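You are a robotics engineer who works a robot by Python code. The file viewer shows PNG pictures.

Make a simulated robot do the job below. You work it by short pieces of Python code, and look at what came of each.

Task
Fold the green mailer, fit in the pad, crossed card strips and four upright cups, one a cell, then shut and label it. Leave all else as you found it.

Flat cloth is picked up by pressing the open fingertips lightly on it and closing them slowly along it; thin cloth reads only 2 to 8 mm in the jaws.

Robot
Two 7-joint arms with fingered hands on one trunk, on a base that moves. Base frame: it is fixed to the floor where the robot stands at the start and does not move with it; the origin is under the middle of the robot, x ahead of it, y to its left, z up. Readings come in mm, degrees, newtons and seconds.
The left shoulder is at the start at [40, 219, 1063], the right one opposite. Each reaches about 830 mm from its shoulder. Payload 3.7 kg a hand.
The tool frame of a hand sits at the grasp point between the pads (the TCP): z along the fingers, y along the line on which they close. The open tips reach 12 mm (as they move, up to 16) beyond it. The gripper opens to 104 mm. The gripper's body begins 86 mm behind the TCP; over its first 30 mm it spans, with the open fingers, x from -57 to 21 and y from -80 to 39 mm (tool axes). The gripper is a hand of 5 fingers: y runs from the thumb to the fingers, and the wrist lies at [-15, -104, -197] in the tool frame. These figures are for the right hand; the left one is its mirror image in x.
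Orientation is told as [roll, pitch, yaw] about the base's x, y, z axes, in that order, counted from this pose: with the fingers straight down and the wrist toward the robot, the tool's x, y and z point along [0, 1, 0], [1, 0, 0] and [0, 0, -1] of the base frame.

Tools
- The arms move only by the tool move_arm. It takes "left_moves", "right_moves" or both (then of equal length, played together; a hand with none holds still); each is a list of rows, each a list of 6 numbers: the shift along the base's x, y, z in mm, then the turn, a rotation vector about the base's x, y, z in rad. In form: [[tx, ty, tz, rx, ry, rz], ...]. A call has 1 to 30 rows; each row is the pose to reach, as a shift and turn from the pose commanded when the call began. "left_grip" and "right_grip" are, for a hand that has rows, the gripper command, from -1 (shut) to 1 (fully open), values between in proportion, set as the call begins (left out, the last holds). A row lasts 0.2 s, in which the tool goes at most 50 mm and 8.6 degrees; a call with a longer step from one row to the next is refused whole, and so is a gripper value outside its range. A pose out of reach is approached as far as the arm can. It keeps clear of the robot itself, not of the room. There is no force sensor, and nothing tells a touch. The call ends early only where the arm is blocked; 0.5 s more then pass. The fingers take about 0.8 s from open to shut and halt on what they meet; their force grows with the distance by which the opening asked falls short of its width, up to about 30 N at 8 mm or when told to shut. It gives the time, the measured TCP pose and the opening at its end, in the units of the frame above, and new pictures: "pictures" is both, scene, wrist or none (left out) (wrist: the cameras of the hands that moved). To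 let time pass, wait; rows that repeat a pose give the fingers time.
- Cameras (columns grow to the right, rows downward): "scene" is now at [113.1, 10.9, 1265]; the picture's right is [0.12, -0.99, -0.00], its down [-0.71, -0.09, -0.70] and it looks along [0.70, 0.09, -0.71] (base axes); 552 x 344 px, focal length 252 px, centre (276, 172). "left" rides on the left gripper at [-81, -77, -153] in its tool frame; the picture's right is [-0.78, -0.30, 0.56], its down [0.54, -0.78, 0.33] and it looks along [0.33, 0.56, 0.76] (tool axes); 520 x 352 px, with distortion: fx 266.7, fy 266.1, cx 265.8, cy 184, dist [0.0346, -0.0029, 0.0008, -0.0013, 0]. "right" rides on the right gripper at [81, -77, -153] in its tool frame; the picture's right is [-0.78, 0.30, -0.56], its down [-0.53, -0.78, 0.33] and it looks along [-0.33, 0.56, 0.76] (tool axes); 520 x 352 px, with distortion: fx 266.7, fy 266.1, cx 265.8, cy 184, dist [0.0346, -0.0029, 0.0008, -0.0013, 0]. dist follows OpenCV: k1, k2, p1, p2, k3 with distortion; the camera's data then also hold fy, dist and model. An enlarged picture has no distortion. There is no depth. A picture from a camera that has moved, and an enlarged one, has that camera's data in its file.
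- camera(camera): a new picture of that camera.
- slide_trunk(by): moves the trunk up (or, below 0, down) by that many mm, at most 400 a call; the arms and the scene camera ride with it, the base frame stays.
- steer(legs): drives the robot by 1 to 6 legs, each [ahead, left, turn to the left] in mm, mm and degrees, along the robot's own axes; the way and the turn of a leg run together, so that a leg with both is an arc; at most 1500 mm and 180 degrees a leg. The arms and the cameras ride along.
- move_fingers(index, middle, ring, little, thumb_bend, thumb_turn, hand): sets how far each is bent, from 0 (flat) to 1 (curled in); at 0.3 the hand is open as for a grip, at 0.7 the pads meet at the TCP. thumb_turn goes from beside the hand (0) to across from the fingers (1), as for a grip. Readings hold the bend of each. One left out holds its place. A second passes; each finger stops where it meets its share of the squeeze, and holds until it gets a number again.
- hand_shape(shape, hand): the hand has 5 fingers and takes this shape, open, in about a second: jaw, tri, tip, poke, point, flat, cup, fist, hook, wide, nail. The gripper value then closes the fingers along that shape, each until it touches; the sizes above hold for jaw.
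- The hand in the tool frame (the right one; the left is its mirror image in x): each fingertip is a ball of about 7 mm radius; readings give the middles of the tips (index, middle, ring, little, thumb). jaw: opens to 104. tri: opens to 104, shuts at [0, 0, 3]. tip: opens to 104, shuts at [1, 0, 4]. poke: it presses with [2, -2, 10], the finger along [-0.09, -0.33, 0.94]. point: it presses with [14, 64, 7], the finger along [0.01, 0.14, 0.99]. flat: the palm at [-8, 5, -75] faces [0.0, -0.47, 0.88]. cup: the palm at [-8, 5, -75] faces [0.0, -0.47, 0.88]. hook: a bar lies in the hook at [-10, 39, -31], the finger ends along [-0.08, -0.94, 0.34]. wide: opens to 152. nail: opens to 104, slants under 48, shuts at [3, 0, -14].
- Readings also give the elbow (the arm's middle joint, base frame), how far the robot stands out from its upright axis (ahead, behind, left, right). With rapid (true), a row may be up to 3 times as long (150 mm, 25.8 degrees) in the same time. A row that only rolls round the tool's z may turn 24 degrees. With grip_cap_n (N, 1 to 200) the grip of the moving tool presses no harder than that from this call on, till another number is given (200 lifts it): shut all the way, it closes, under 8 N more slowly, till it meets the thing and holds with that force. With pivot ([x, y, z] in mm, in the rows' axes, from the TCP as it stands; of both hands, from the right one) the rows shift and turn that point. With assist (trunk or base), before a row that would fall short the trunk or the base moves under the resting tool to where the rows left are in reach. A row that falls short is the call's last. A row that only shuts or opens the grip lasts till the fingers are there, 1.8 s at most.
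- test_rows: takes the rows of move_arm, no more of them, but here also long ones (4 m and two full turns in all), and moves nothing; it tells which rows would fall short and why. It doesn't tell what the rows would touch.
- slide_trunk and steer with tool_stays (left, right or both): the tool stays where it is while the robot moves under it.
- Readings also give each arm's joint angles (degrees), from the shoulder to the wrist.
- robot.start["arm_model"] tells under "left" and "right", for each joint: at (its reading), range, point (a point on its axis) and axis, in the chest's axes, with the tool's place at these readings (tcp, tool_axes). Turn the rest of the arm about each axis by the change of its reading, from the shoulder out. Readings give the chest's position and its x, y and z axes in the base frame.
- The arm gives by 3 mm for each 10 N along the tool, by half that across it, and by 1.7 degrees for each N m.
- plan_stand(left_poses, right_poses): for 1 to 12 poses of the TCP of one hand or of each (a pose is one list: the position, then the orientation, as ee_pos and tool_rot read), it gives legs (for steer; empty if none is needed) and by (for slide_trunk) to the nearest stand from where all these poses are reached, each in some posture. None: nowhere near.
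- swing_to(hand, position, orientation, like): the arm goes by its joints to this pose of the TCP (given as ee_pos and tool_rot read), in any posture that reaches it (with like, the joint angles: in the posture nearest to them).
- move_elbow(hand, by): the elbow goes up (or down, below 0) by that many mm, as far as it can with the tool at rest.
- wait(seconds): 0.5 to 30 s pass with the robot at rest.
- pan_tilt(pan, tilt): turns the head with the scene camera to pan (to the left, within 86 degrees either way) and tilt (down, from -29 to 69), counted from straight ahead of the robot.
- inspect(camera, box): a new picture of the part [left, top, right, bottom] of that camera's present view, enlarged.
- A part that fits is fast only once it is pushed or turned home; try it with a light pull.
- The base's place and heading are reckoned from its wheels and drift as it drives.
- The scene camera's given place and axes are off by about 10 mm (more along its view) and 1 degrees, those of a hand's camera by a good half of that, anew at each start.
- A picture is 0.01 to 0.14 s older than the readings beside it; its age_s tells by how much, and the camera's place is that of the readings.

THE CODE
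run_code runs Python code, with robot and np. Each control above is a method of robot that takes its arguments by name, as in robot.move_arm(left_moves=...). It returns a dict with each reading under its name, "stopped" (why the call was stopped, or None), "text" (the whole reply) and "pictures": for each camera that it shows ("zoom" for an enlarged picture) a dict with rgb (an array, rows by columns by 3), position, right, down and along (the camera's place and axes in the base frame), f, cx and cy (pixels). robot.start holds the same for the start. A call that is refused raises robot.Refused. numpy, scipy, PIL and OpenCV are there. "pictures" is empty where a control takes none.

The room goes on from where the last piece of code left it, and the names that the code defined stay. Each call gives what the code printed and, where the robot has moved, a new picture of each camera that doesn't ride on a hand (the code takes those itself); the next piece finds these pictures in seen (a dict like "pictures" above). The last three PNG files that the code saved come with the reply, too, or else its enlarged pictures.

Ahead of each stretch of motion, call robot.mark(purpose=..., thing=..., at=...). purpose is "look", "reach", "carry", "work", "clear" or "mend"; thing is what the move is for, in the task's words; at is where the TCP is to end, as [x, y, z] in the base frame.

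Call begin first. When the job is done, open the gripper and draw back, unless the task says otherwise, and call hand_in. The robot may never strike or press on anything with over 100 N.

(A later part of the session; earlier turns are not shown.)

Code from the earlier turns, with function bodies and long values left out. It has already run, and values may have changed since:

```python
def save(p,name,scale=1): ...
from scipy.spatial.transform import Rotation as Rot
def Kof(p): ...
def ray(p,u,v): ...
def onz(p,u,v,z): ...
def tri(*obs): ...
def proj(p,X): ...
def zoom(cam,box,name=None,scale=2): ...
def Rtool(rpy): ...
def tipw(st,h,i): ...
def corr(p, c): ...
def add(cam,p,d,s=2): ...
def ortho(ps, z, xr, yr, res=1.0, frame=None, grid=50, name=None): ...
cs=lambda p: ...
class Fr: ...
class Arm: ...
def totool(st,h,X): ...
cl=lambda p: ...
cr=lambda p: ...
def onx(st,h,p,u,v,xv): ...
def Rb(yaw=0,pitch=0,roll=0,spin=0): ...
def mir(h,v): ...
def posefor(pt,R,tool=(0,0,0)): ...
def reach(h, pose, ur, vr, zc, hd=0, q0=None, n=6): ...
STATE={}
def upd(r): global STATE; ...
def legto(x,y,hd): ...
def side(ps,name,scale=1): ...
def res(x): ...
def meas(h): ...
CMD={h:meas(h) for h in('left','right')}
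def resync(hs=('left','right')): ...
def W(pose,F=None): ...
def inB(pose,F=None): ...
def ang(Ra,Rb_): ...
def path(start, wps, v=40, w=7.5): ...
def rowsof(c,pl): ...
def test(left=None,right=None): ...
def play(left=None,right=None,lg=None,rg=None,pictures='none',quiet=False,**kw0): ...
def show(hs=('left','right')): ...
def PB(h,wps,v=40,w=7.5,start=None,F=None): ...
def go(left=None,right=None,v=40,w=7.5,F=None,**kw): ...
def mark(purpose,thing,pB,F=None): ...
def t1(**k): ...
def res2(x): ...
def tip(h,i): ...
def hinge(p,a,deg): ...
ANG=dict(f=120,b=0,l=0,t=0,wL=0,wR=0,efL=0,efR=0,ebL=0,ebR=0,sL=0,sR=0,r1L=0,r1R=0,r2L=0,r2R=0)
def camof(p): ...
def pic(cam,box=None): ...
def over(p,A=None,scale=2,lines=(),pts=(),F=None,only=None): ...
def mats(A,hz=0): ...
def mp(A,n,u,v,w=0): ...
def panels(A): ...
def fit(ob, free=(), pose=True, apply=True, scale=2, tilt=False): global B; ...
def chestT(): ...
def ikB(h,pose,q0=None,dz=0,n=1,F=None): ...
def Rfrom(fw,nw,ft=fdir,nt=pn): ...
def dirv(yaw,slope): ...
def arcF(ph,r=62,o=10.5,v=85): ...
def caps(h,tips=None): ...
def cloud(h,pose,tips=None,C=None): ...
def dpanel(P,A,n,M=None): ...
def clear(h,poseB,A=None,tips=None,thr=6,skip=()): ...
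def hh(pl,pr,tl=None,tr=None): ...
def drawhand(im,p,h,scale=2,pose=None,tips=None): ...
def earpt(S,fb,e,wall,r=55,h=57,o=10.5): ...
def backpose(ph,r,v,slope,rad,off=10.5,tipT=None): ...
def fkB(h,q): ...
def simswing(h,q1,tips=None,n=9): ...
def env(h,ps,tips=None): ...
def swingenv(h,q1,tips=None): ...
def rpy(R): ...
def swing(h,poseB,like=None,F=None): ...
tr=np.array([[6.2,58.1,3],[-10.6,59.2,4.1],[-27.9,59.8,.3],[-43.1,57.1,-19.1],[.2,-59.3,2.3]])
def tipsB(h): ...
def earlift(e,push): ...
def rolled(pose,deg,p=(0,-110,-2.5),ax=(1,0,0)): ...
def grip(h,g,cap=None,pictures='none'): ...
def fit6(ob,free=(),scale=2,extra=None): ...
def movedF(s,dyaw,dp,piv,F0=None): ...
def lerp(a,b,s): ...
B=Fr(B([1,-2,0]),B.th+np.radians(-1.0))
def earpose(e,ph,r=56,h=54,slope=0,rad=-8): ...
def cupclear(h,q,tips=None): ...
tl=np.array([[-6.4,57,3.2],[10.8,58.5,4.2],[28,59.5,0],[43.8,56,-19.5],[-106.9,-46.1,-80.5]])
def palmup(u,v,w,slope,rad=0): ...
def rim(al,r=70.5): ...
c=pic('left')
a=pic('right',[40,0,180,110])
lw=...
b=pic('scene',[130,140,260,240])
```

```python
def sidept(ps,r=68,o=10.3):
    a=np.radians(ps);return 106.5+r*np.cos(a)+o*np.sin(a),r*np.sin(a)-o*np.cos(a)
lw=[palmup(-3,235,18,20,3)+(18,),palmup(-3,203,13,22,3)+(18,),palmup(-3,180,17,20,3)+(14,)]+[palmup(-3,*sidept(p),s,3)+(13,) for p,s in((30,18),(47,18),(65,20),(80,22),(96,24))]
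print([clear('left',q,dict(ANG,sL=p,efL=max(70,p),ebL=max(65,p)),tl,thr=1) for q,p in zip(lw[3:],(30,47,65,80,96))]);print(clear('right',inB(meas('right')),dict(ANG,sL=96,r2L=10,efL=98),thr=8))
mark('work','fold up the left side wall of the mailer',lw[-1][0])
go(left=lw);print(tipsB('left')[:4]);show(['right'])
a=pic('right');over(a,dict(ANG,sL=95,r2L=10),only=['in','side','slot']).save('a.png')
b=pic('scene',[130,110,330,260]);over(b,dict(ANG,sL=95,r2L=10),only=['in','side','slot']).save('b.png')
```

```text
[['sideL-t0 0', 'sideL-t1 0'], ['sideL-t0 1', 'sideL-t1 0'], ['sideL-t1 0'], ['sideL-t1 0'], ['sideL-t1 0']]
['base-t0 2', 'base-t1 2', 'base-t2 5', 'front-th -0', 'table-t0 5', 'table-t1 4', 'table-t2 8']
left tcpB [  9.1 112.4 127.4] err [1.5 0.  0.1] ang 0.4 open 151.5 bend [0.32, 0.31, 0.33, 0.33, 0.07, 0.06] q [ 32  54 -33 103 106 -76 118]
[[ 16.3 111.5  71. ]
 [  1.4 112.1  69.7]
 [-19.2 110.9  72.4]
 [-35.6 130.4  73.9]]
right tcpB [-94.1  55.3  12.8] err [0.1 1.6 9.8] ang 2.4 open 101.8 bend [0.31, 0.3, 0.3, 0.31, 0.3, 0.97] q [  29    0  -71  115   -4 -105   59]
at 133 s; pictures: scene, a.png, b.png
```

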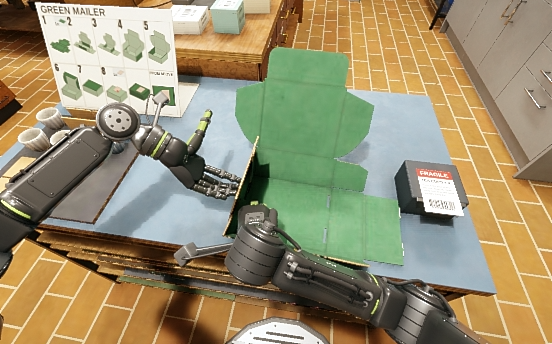

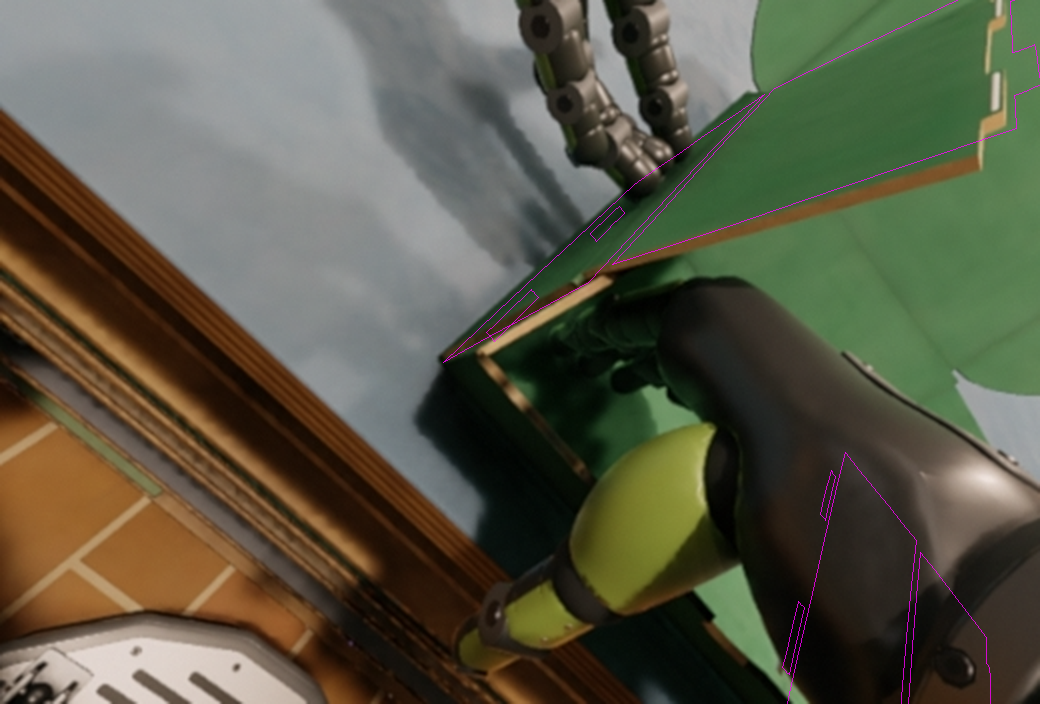

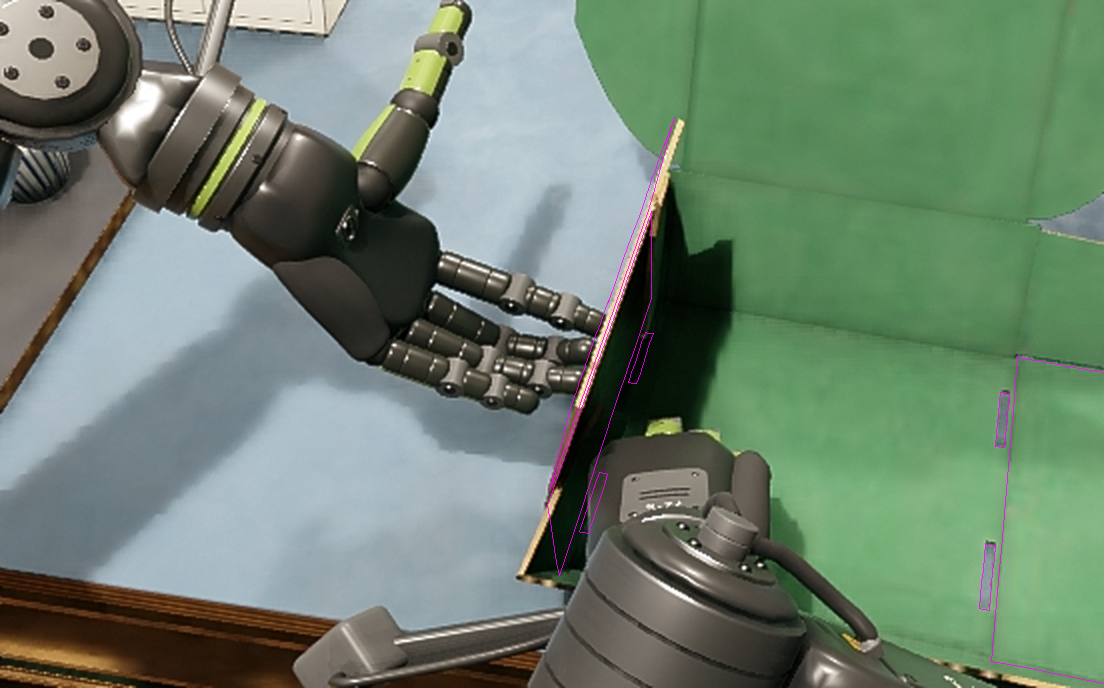

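```python
TJ={'right':tr,'left':tr*[-1,1,1]}
A1=dict(ANG,sL=47,r2L=7,f=66,b=58,efL=74,ebL=70)
def pronate(u,v,w,roll,slope):
    R=Rot.from_rotvec(np.radians(roll)*np.array([0,-1,0])).as_matrix()@backpose(0,0,0,slope,3)[1];return posefor((u,v,w),R,tl[1])
L_a=[palmup(-3,*sidept(70),22,3)+(22,),palmup(-3,*sidept(42),20,3)+(22,),palmup(-3,222,45,24,3)]
L_b=[pronate(-3,262,105,45,12),pronate(-5,235,190,100,-5),((-10,150,215),Rb(-88,35))]
L_c=[((-10,50,160),Rb(-88,8)),((-10,25,60),Rb(-88,0)),((-10,25,20),Rb(-88,0),25),((-10,25,6),Rb(-88,0),8)]
rp=inB(CMD['right'])
R_a=[(rp[0]+[-4,0,30],rp[1],20),((-102,40,105),Rb(12,0)),((-30,-100,135),Rb(3,0))]
R_b=[((70,-166,115),Rb(0,-4)),((85,-166,54),Rb(0,-6),25)]
def chk(h,pl,A,tips=None,thr=5,other=None,tipo=None,skip=(),q=None):
    for i,w_ in enumerate(pl):
        ps=inB(w_);q,e=ikB(h,ps,q);c=clear(h,ps,A,tips,thr,skip);s=''
        if other is not None:
            o=inB(other[min(i,len(other)-1)]);s=hh(ps,o,tips,tipo) if h=='left' else hh(o,ps,tipo,tips)
            if int(s.split()[-1])>35: s=''
        if c or e>1 or s or cupclear(h,ps,tips)<30: print(i,ps[0].round(),round(e),c,s,cupclear(h,ps,tips))
    print(h,len(pl),'end q',q.round());return q
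pl1=PB('left',L_a);pl2=PB('left',L_b,start=pl1[-1]);pl3=PB('left',L_c,start=pl2[-1])
pr2=PB('right',R_a);pr3=PB('right',R_b,start=pr2[-1])
q=chk('left',pl2,A1,tl,other=pr2,tipo=tr);q=chk('left',pl3,A1,TJ['left'],other=pr3,tipo=tr,q=q)
q=chk('right',pr2+pr3,A1,tr)
def earC(e,ph,r=56,h=58,o=10.5): return earpt('R','b',e,ph,r,h,o)
seqR=[(0,59,60,18),(30,63,58,14),(60,63,58,11),(90,59,58,10.5),(112,54,58,10.5),(130,50,58,10.5)]
R_c=[posefor(earC(e,ph,56,h,o),Rb(0,-6),tr[0]) for e,ph,h,o in seqR]
for s,w_ in zip(seqR,R_c): print(s,w_[0].round(),clear('right',w_,dict(A1,ebR=s[0],b=s[1]),tr,5),hh(L_c[-1][:2],w_,TJ['left'],tr),*[np.round(t) for t in ikB('right',w_,q)])
```

```text
left 27 end q [ 34.  33.  -0.  98. 110. -99. -51.]
9 [-10.  25.  10.] 0 ['base-t0 -0', 'base-t1 -1', 'base-t2 2', 'base-t4 0', 'table-t0 2', 'table-t1 1', 'table-t2 5', 'table-t4 3']  310
10 [-10.  25.   6.] 0 ['base-t0 -4', 'base-t1 -6', 'base-t2 -2', 'base-t4 -4', 'table-t0 -2', 'table-t1 -3', 'table-t2 1', 'table-t4 -1']  308
left 11 end q [ 32.  25. -38. 102.  68. -86. -46.]
0 [-97.  54.  16.] 0 ['base-t0 3', 'base-t1 2', 'front-th -3', 'table-t1 4']  391
3 [-102.   41.  104.] 5 []  411
4 [-100.   28.  114.] 11 []  425
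5 [-91.   7. 123.] 14 []  446
6 [-75. -23. 130.] 15 []  473
7 [-55. -59. 134.] 15 []  506
8 [ -30. -100.  135.] 13 []  540
9 [   6. -125.  133.] 10 []  547
10 [  37. -146.  129.] 4 []  554
15 [  85. -166.   54.] 0 ['ebR-f0 3', 'ebR-t0 4']  538
right 16 end q [  22.  -18.    0.  111.  -20. -101.   -3.]
(0, 59, 60, 18) [  75. -166.   51.] ['ebR-f0 -6', 'ebR-f1 3', 'ebR-t0 -4', 'ebR-t1 4'] palm-cam 117 [  20.  -18.   -0.  113.  -21. -101.   -3.] 0.0
(30, 63, 58, 14) [  41. -165.   68.] ['ebR-f0 -7', 'ebR-t0 -6'] f1-t4 123 [  17.  -19.   -3.  121.  -23. -107.   -4.] 0.0
(60, 63, 58, 11) [  17. -147.   80.] ['ebR-f0 -6', 'ebR-t0 -5'] t3-t0 111 [  15.  -21.   -8.  125.  -26. -110.   -3.] 0.0
(90, 59, 58, 10.5) [  11. -120.   88.] ['ebR-f0 -1', 'ebR-t0 0'] f3-t0 88 [  16.  -21.  -14.  124.  -28. -112.    2.] 0.0
(112, 54, 58, 10.5) [ 18. -99.  89.] ['ebR-f0 4', 'ebR-t0 0'] f3-t0 74 [  17.  -21.  -17.  121.  -28. -111.    6.] 0.0
(130, 50, 58, 10.5) [ 28. -82.  85.] ['ebR-t0 1'] f1-t4 58 [  19.  -21.  -19.  117.  -27. -110.    9.] 0.0
at 133 s; pictures: none, as the robot has not moved
```

```python
mark('clear','left side wall of the mailer',L_a[-1][0])
play(left=pl1)
t1(left=pl2+pl3);t1(right=pr2+pr3+PB('right',R_c,16,start=pr3[-1]))
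b=pic('scene',[130,90,380,270]);over(b,A1,only=['in','side','slot','e','back']).save('b.png')
print(STATE['trunk travel left (down, up)'],STATE['right_elbow'])
```

```text
left tcpB [  7.3 222.6 102. ] err [-0.4 -2.1 -1.6] ang 0.2 open 151.5 bend [0.32, 0.31, 0.34, 0.33, 0.07, 0.06] q [ 28  60 -28  87 113 -84  98]
left hand would fall short: row 21, 22, 23, 24, 25, 26, 27, 28, 29, 30 (row 21: joint 5, 7 at its end (1 is at the shoulder); short by 9.0 mm and 96.0 degrees; another posture of the arm reaches the last pose; with assist the robot looks for a place from which the rows are in reach)
every row is in reach
[-389.0, 83.0] [542.9, -367.6, 875.4]
at 134 s; pictures: scene, b.png
```

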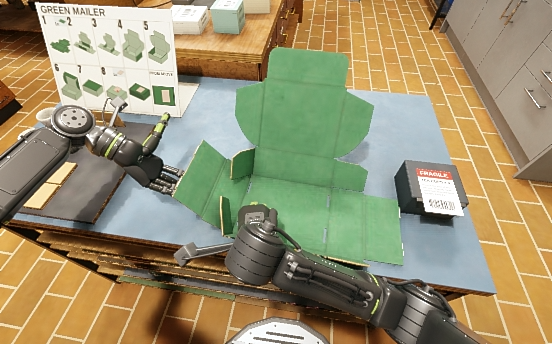

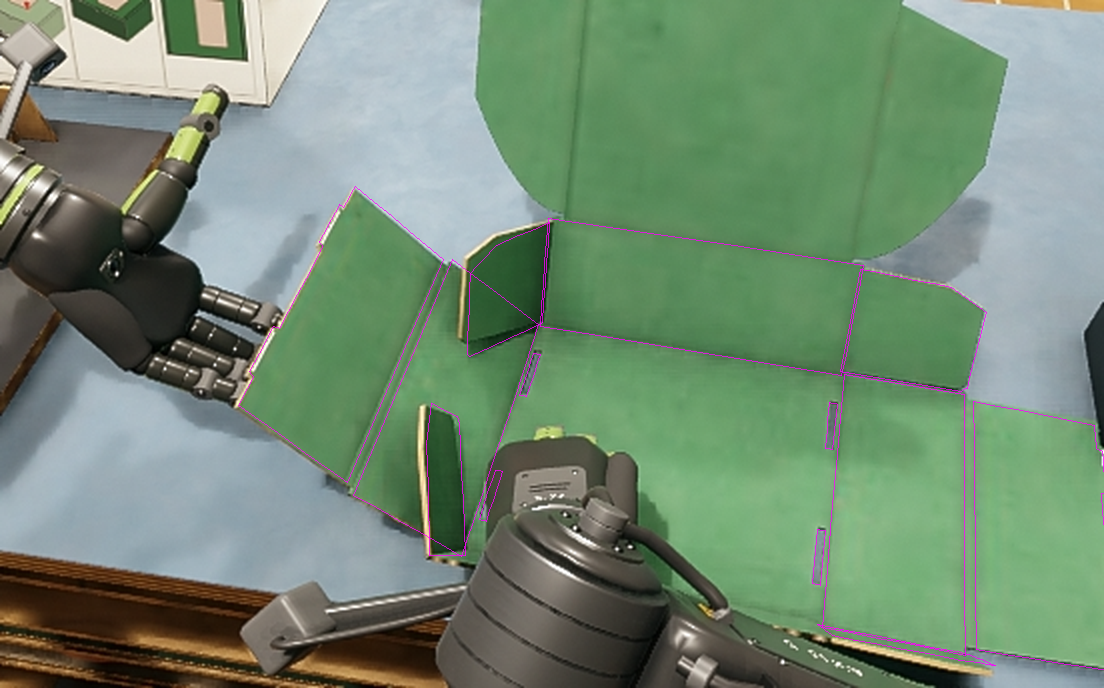

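```python
def rowsof(c,pl):
    out=[];prev=np.zeros(3)
    for p,R in pl:
        rv=Rot.from_matrix(R@c[1].T).as_rotvec();n=np.linalg.norm(rv)
        if n>1e-6:
            alt=rv*(1-2*np.pi/n)
            if np.linalg.norm(alt-prev)<np.linalg.norm(rv-prev): rv=alt
        prev=rv;out.append([float(a) for a in np.r_[p-c[0],rv]])
    return out
ANG.update(A1)
t1(left=pl2+pl3);t1(left=pl2,right=pr2)
```

```text
every row is in reach
every row is in reach
at 134 s; pictures: scene
```

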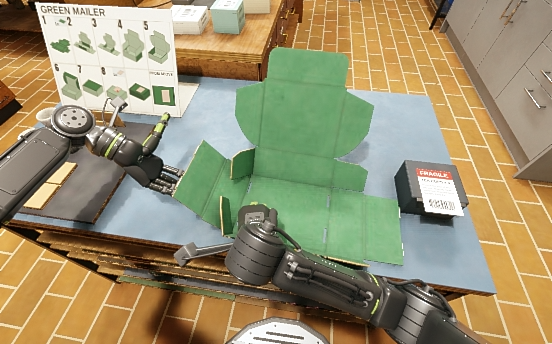

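```python
L_b=[pronate(-3,262,105,45,12),pronate(-5,240,175,100,-5),((-10,170,190),Rb(-88,35))]
pl2=PB('left',L_b);q=chk('left',pl2,ANG,tl,other=pr2,tipo=tr)
R_a=[(rp[0]+[-4,0,30],rp[1],20),((-102,40,105),Rb(12,0)),((-40,-90,110),Rb(3,0))];pr2=PB('right',R_a)
mark('reach','base of the mailer',L_c[-1][0])
play(left=pl2,right=pr2)
upd(robot.hand_shape(shape='jaw',hand='left'));upd(robot.slide_trunk(by=60));resync();show()
pl3=PB('left',L_c);pr3=PB('right',R_b)
t1(left=pl3,right=pr3);t1(right=pr3+PB('right',R_c,16,start=pr3[-1]));print(STATE['left_fingertips'])
```

```text
left 27 end q [  31.   34.    2.   94.  110. -101.  -56.]
left tcpB [-10.4 172.6 189.5] err [-0.4  2.6 -0.5] ang 0.2 open 151.5 bend [0.32, 0.31, 0.34, 0.33, 0.07, 0.06] q [ 30  40  -3  95 115 -96 -58]
right tcpB [-40.4 -88.6 110.7] err [-0.4  1.4  0.7] ang 0.3 open 101.8 bend [0.31, 0.3, 0.3, 0.31, 0.3, 0.97] q [ 86  27 -96 135  47 -99 108]
left tcpB [-10.4 171.5 248.7] err [0. 0. 0.] ang 0.0 open 97.8 bend [0.3, 0.3, 0.3, 0.31, 0.35, 0.97] q [ 30  40  -3  95 116 -96 -58]
right tcpB [-39.3 -89.3 170.4] err [0. 0. 0.] ang 0.0 open 101.8 bend [0.31, 0.3, 0.3, 0.31, 0.3, 0.97] q [ 87  27 -97 135  47 -98 108]
every row is in reach
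every row is in reach
[[-5.6, 59.0, 2.1], [10.9, 59.2, 3.9], [28.6, 59.2, 0.9], [43.1, 56.9, -19.0], [-0.7, -59.4, 1.4]]
at 143 s; pictures: scene
```

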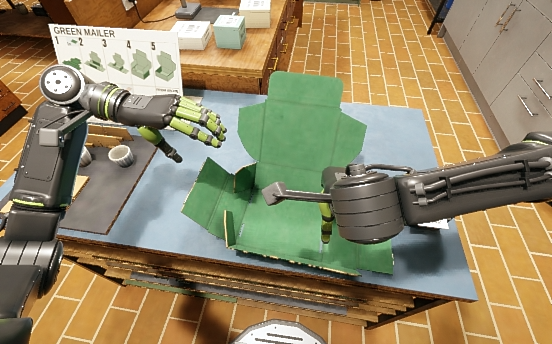

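```python
b=pic('scene',[170,130,400,285]);over(b,ANG).save('b.png')
c=pic('right');over(c,ANG).save('c.png')
```

```text
at 146 s; pictures: b.png, c.png
```

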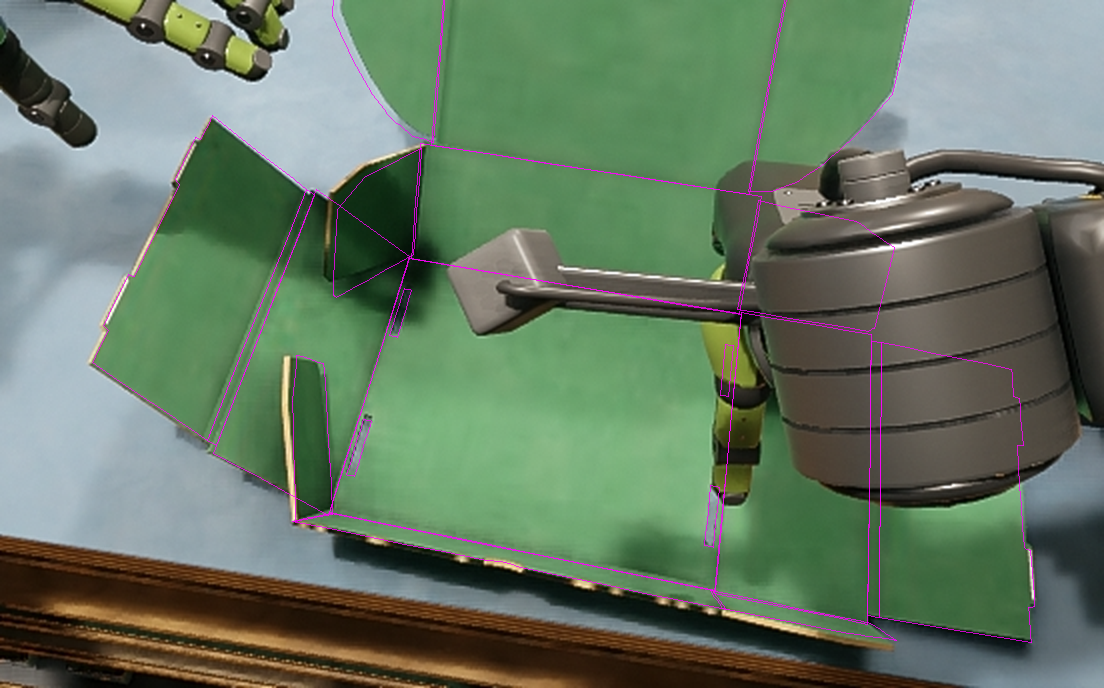

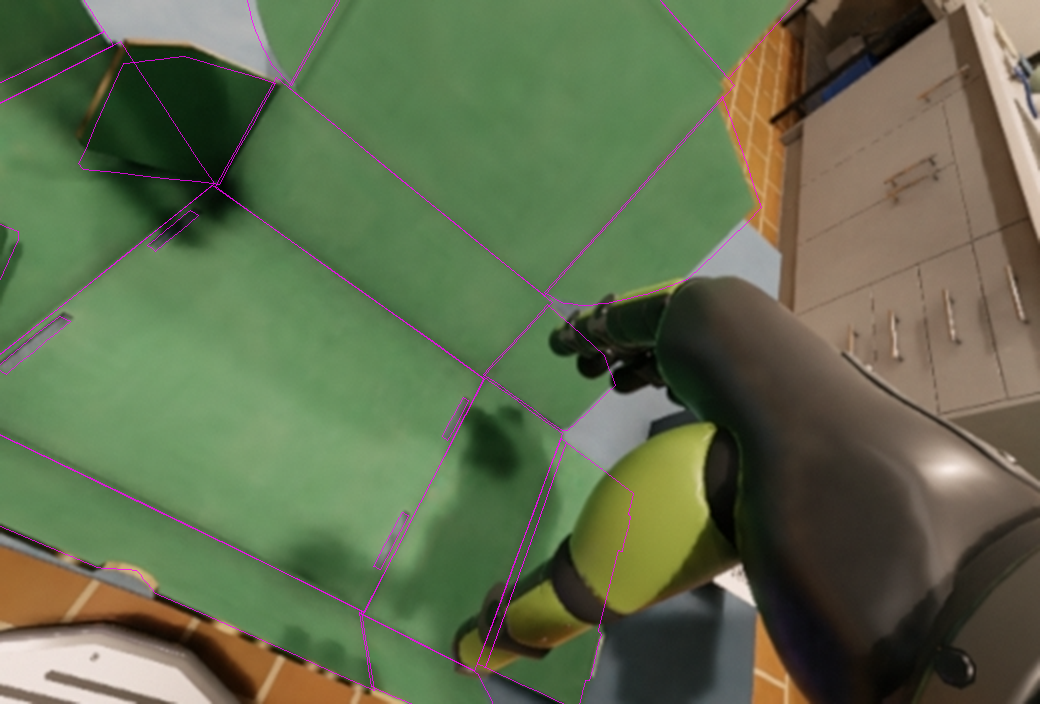

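```python
ANG.update(ebL=62,f=64)
mark('reach','base and back right ear of the mailer',R_b[-1][0])
play(left=pl3,right=pr3)
mark('work','fold the back right ear of the mailer',R_c[-1][0])
go(right=R_c,v=16);print(tipsB('right'))
c=pic('right');over(c,dict(ANG,b=52,ebR=128),only=['back','eb']).save('c.png')
b=pic('left');over(b,dict(ANG,b=52,ebR=128),only=['back','eb']).save('b.png')
```

```text
left tcpB [-10.7  23.6  10.6] err [-0.7 -1.4  4.6] ang 0.8 open 97.0 bend [0.3, 0.31, 0.3, 0.31, 0.35, 0.97] q [ 29  26 -42  97  68 -77 -52]
right tcpB [  85.  -165.9   54.4] err [-0.   0.1  0.4] ang 0.3 open 101.8 bend [0.31, 0.3, 0.3, 0.31, 0.3, 0.97] q [  77   39 -102  107   41  -69   86]
right tcpB [ 28.5 -80.4  88.4] err [0.4 1.6 3. ] ang 0.3 open 102.3 bend [0.3, 0.3, 0.3, 0.31, 0.3, 0.97] q [  78   27 -100  114   43  -84   98]
[[  86.5  -73.    78.7]
 [  86.5  -91.    79.1]
 [  87.1 -107.1   82.7]
 [  85.7 -124.3  101.1]
 [ -31.   -79.8   92.7]]
at 152 s; pictures: scene, c.png, b.png
```

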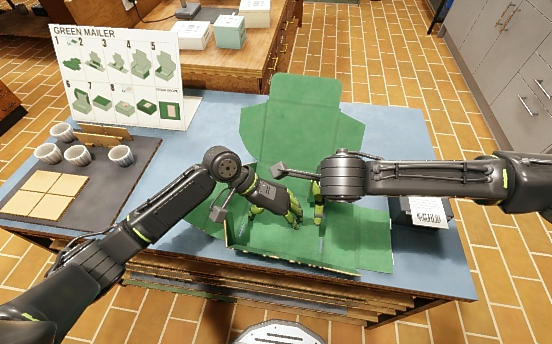

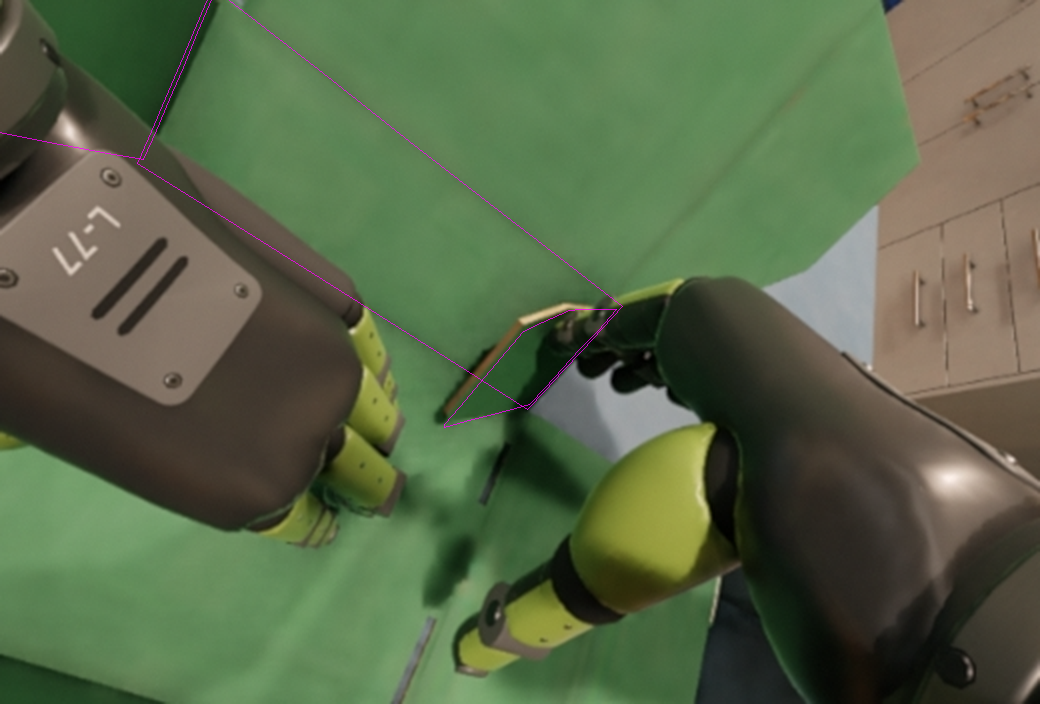

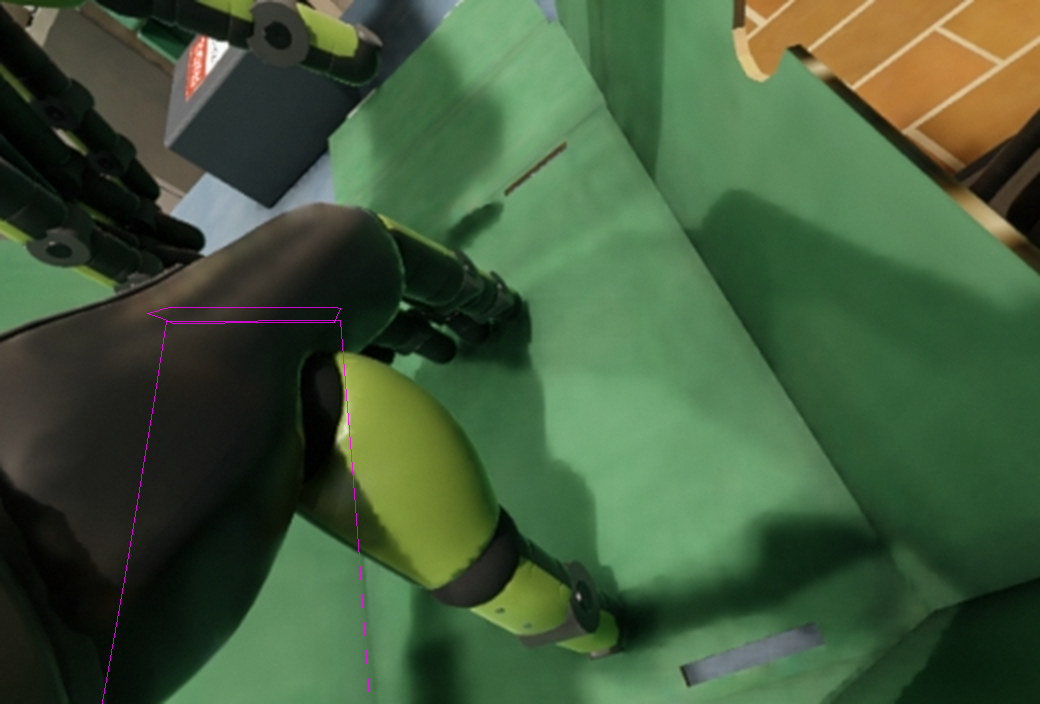

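```python
R_d=[posefor(earC(e,ph,56,58,o),Rb(0,-6),tr[0]) for e,ph,o in((100,55,10.5),(65,57,12),(50,57,14))]+[((10,-150,125),Rb(-6,0)),((-15,-125,150),Rb(-10,4))]
mark('reach','front wall and back right ear of the mailer',R_d[-1][0])
go(right=R_d,v=28)
upd(robot.hand_shape(shape='wide',hand='right'));print(STATE['right_fingertips'],STATE['right_bend'],STATE['right_opening'])
c=pic('right');over(c,dict(ANG,b=56,ebR=66),only=['back','eb','front','slot']).save('c.png')
b=pic('scene',[200,130,400,285]);over(b,dict(ANG,b=56,ebR=66),only=['back','eb','front','slot']).save('b.png')
```

```text
right tcpB [ -17.  -126.   150.5] err [-2.  -1.   0.5] ang 0.5 open 103.9 bend [0.3, 0.3, 0.3, 0.31, 0.3, 0.97] q [  81   30  -98  134   39 -106  115]
[[5.4, 82.2, -14.7], [-11.2, 80.5, -12.0], [-27.5, 79.9, -14.1], [-44.0, 73.1, -33.0], [1.1, -83.0, -15.1]] [0.15, 0.17, 0.16, 0.07, 0.0, 1.0] 151.1
at 156 s; pictures: scene, c.png, b.png
```

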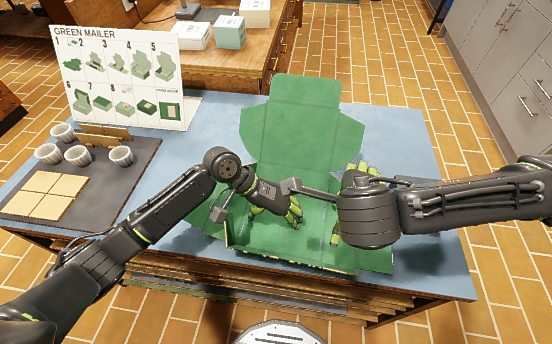

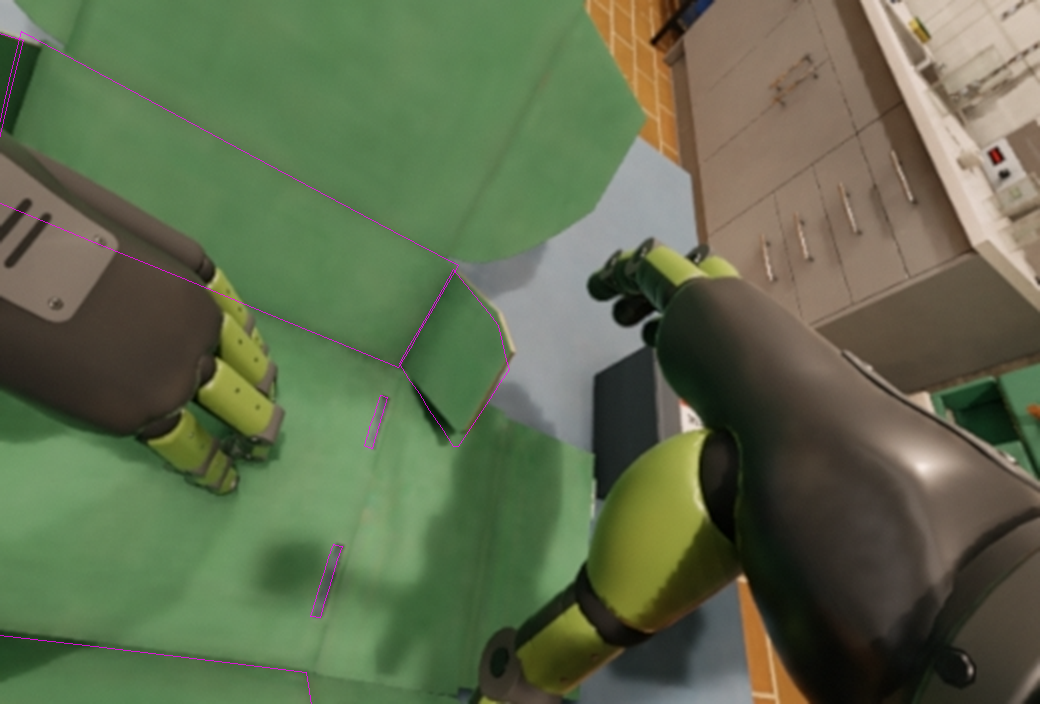

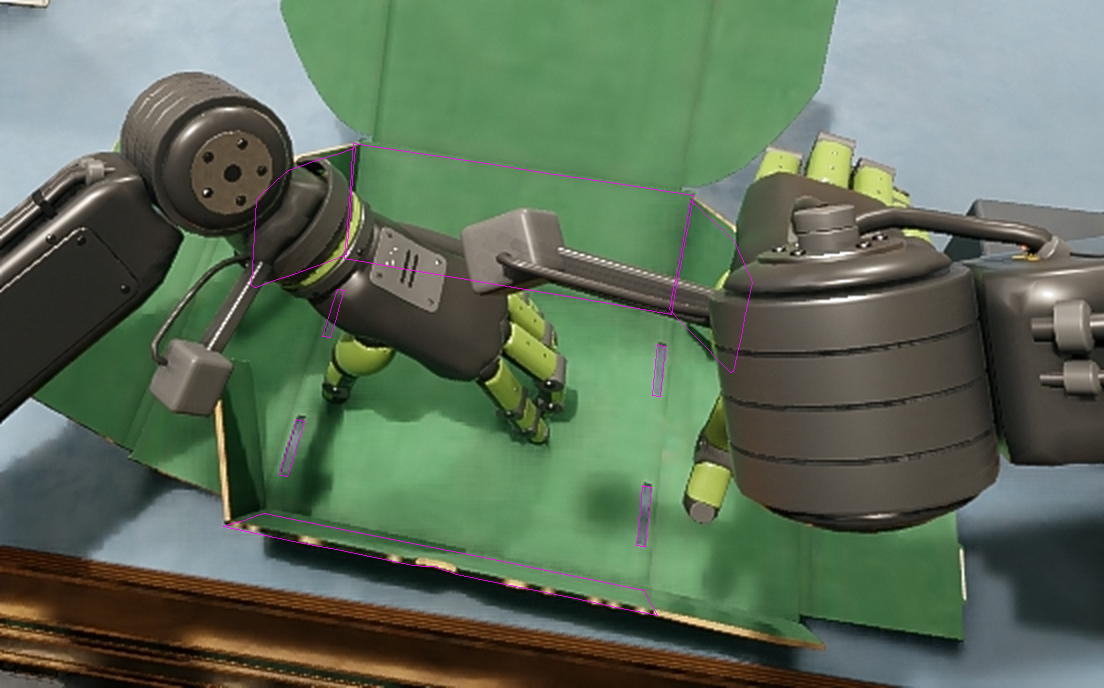

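```python
ANG.update(b=55,ebR=63,f=64)
fit([(c,'ebR',(146,-186),(509,352)),(c,'ebR',(158.7,-161.6),(497,311)),(c,'ebR',(92,-186),(462,432)),(c,'lid',(167,-97.5),(460,264)),(c,'base',(-46,-101.1),(328,580)),(c,'base',(45.5,-101.1),(377,422)),(b,'base',(-46,101.1),(292,446)),(b,'base',(-46,-101.1),(645,515)),(b,'front',(-164.3,105),(229,521)),(b,'front',(-164.3,-105),(657,611))],['b','ebR','f'])
tw=np.array(STATE['right_fingertips'])
def earTop(ph,e,od,r=62,pitch=-2,yaw=-4):
    h=72.4-max(0,r-58)*0.53
    A=dict(ANG,b=ph,ebR=e);pt=mp(A,'ebR',86.3+h,-(103.7+r),-1.4);n=mp(A,'ebR',86.3+h+0.88,-(103.7+r+0.47),-1.4)-pt
    return posefor(pt+n*7.5-[0,0,od],Rb(yaw,pitch),tw[1])
b0,e0=ANG['b'],ANG['ebR']
seq=[(b0,e0,-8,62),(b0,e0,2,62),(65,70,3,63),(75,84,4,64),(85,99,5,65),(90,106,5,66)]
R_e=[earTop(*s)+((25,) if i==0 else (8,)) for i,s in enumerate(seq)]
for s,w_ in zip(seq,R_e): print(np.round(s),(w_[0]+w_[1]@tw[1]).round(),(w_[0]+w_[1]@tw[4]).round(),clear('right',w_[:2],dict(ANG,b=s[0],ebR=s[1]),tw,4),hh(inB(meas('left')),w_[:2]),clear('left',inB(meas('left')),dict(ANG,b=s[0],ebR=s[1]),None,8,skip=('base',))[:-3])
t1(right=PB('right',R_e))
```

```text
shift [ 1.3 -2. ] turn -0.85 {'b': np.float64(49.5), 'ebR': np.float64(71.1), 'f': np.float64(65.0)} res [0.4 1.2 1.2 3.6 0.7 1.5 1.8 1.1 1.3 1. ]
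[50. 71. -8. 62.] [  89. -126.  106.] [ -73. -103.  115.] [] wrist-cam 98 ['table-t0 5']
[50. 71.  2. 62.] [  89. -126.   96.] [ -73. -103.  105.] ['ebR-t1 -2'] wrist-cam 95 ['table-t0 5']
[65 70  3 63] [  62. -128.   92.] [-100. -104.  101.] ['ebR-t1 -3'] f3-t0 92 ['table-t0 5']
[75 84  4 64] [  41. -112.   87.] [-121.  -88.   95.] ['ebR-t1 -4'] f3-t0 71 ['table-t0 5']
[85 99  5 65] [ 25. -94.  76.] [-137.  -71.   85.] ['ebR-t1 -5'] f1-t0 47 ['table-t0 5']
[ 90 106   5  66] [ 19. -86.  70.] [-143.  -62.   79.] ['ebR-t1 -4'] f1-t0 35 ['table-t0 5']
every row is in reach
at 158 s; pictures: scene
```

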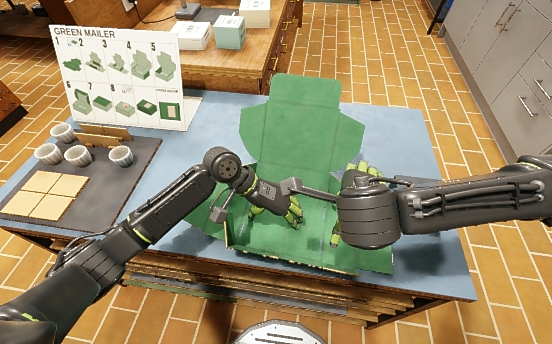

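```python
mark('reach','back right ear of the mailer',R_e[1][0])
go(right=R_e[:2]);print(tipsB('right'))
c=pic('right',[230,90,400,205]);over(c,ANG,only=['eb'],pts=[tipw(STATE,'right',i) for i in range(3)]).save('c.png')
b=pic('left',[0,0,260,176]);over(b,ANG,only=['eb']).save('b.png')
```

```text
right tcpB [   7.5 -108.5   87.3] err [-2.1  1.   0.1] ang 0.3 open 151.7 bend [0.14, 0.16, 0.13, 0.0, 0.0, 1.0] q [  77   30 -102  122   36  -91  107]
[[  90.1 -108.6   99.4]
 [  89.5 -125.5   98.2]
 [  89.7 -141.7  101.4]
 [  82.8 -160.7  122.6]
 [ -75.3 -102.2  104.4]]
at 160 s; pictures: scene, c.png, b.png
```

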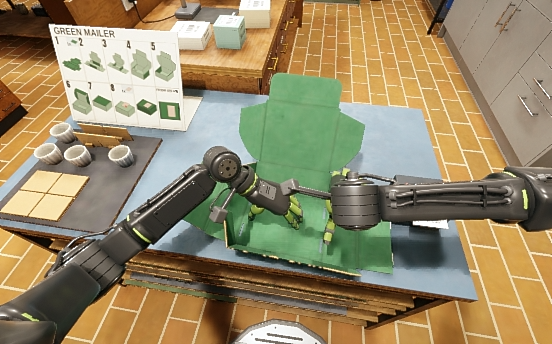

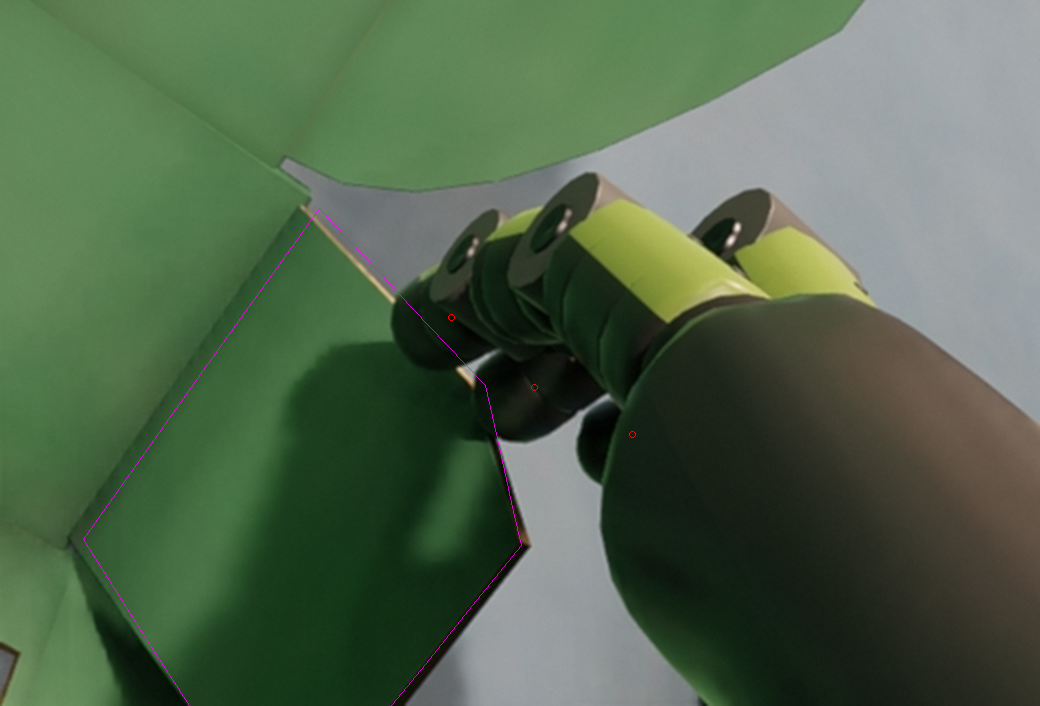

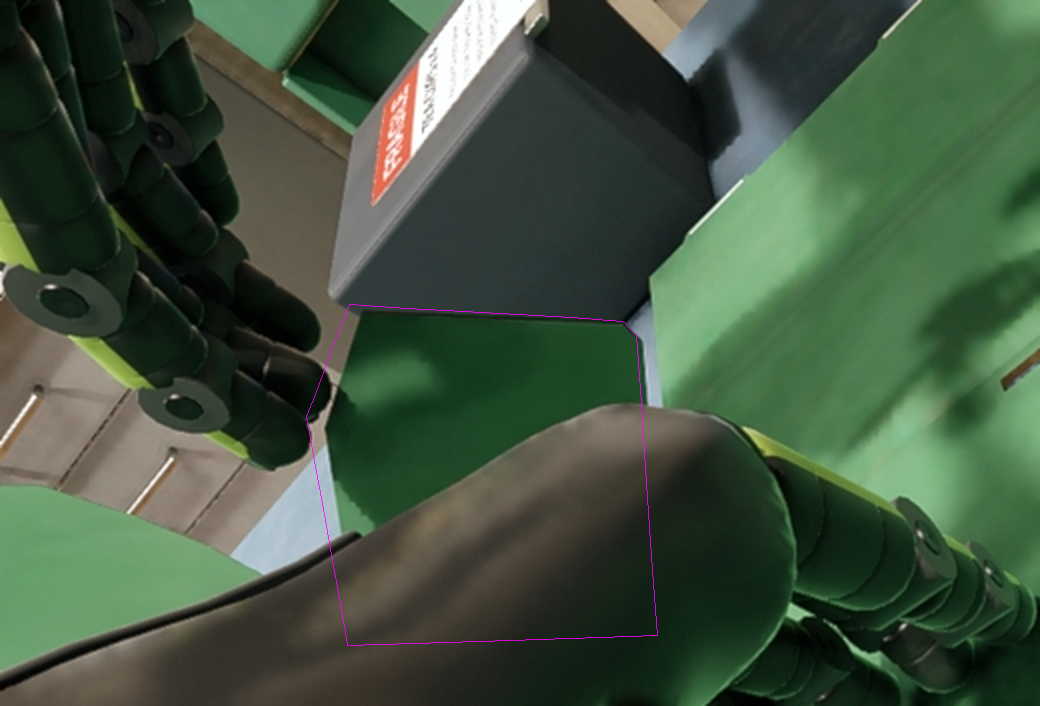

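```python
import inspect as _i
show()
print(ANG)
print(B.__dict__ if hasattr(B,'__dict__') else B)
pS=pic('scene'); pL=pic('left'); pR=pic('right')
over(pS,ANG,scale=2).save('a.png'); over(pL,ANG,scale=2).save('b.png'); over(pR,ANG,scale=2).save('c.png')
```

```text
left tcpB [-11.6  25.8  10.9] err [ 0.1 -1.   4.9] ang 0.9 open 97.6 bend [0.3, 0.3, 0.3, 0.31, 0.35, 0.97] q [ 29  26 -42  97  68 -77 -52]
right tcpB [   7.5 -108.5   87.3] err [-2.1  1.   0.1] ang 0.3 open 151.7 bend [0.14, 0.16, 0.13, 0.0, 0.0, 1.0] q [  77   30 -102  122   36  -91  107]
{'f': np.float64(65.0391331602803), 'b': np.float64(49.51348331284924), 'l': 0, 't': 0, 'wL': 0, 'wR': 0, 'efL': 74, 'efR': np.float64(0.009653580120820737), 'ebL': 62, 'ebR': np.float64(71.05657586320316), 'sL': 47, 'sR': 0, 'r1L': 0, 'r1R': 0, 'r2L': 7, 'r2R': 0}
{'o': array([668.95, -76.49, 802.38]), 'th': np.float64(0.23336703411866783), 'R': array([[ 0.97, -0.23,  0.  ],
       [ 0.23,  0.97,  0.  ],
       [ 0.  ,  0.  ,  1.  ]])}
at 162 s; pictures: a.png, b.png, c.png
```

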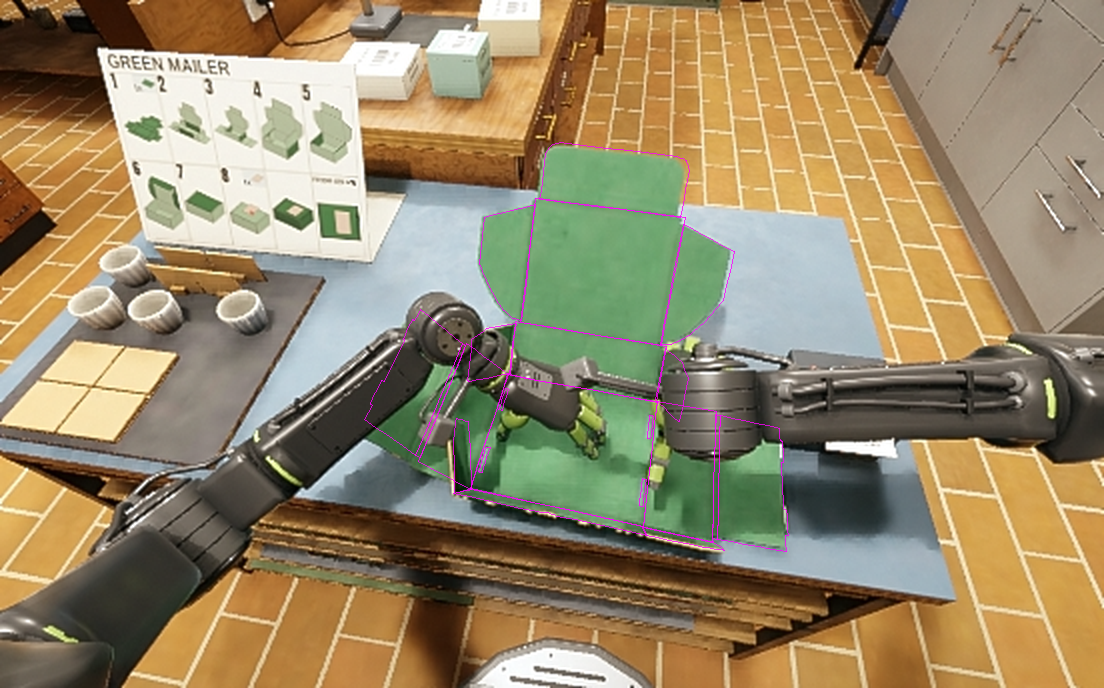

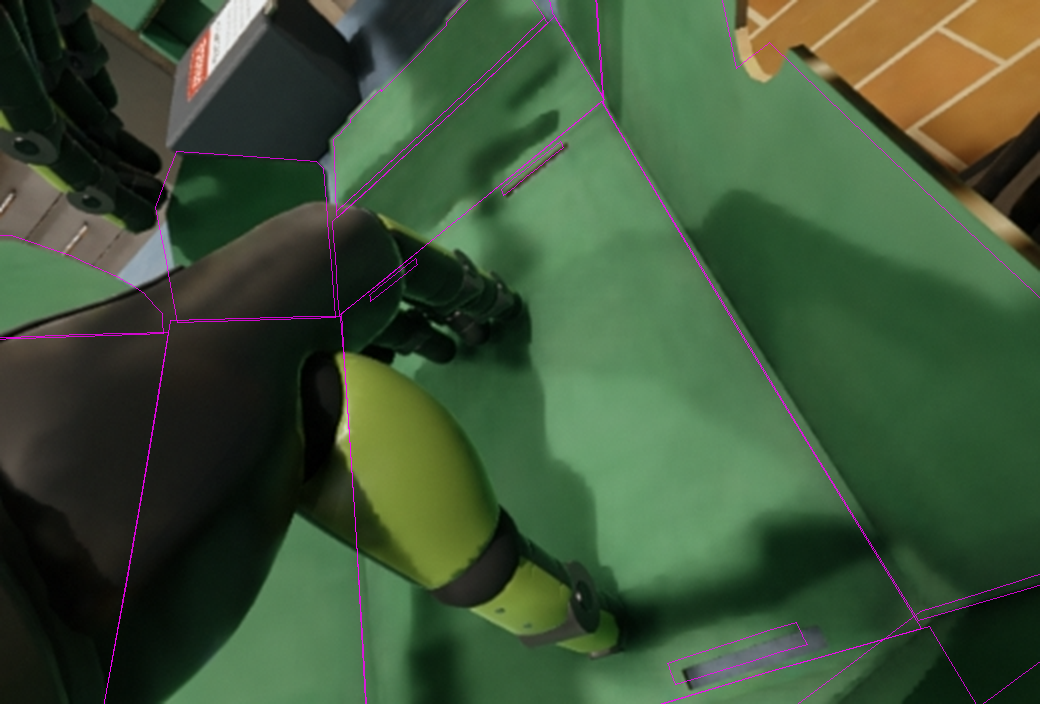

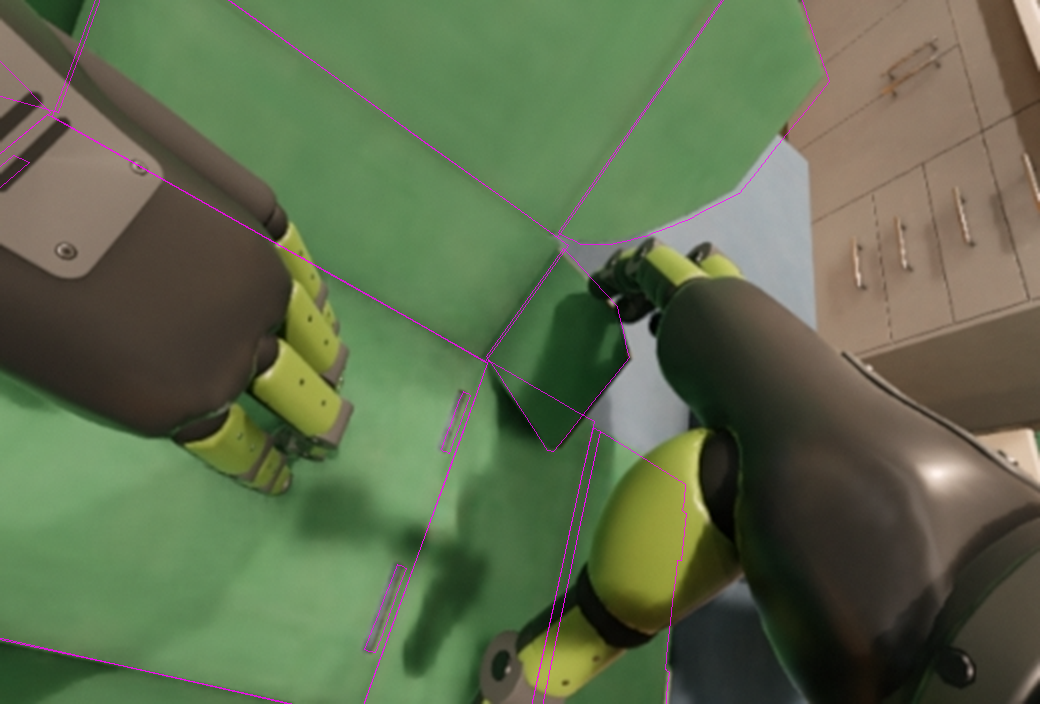

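```python
R_e2=[earTop(52,70,5,62),earTop(65,72,6,63),earTop(75,84,7,64),earTop(85,99,8,65),earTop(90,106,8,66)]
print([p[0].round(1) for p in R_e2])
pl=PB('right',R_e2,v=14)
for ps,(ph,e) in zip(R_e2,[(52,70),(65,72),(75,84),(85,99),(90,106)]):
    print(clear('right',ps,dict(ANG,b=ph,ebR=e),tw,6),hh(inB(CMD['left']),ps,None,tw))
t1(right=pl)
```

```text
[array([   5.6, -110.6,   84. ]), array([ -18.3, -108.8,   80.6]), array([-38.7, -95.3,  74.4]), array([-54.7, -77.5,  63.7]), array([-60.8, -69.1,  57.6])]
['ebR-t0 6', 'ebR-t1 -5'] wrist-cam 96
['ebR-t0 6', 'ebR-t1 -6'] f3-t0 91
['ebR-t1 -7'] f3-t0 73
['ebR-t1 -7'] f1-t0 48
['ebR-t1 -7'] f1-t0 36
every row is in reach
at 164 s; pictures: scene
```

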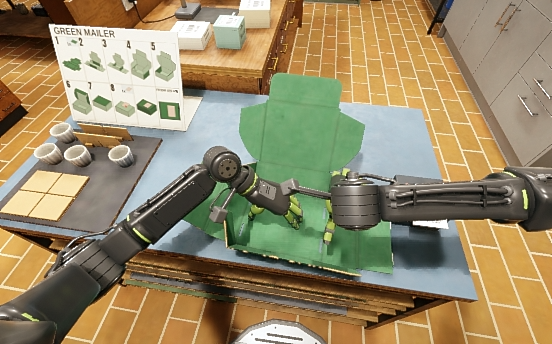

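```python
mark('work','back wall and back-right ear of the green mailer',R_e2[-1][0])
go(right=R_e2[:3],v=14)
pS=pic('scene'); pL=pic('left'); pR=pic('right')
A=dict(ANG,b=75,ebR=84)
over(pS,A,scale=2).save('a.png'); over(pL,A,scale=2).save('b.png'); over(pR,A,scale=2).save('c.png')
```

```text
right tcpB [-39.5 -95.   77.5] err [-0.8  0.4  3.1] ang 1.2 open 152.1 bend [0.14, 0.16, 0.13, 0.0, 0.0, 1.0] q [  74   26 -104  128   32  -98  114]
at 165 s; pictures: scene, a.png, b.png, c.png
```

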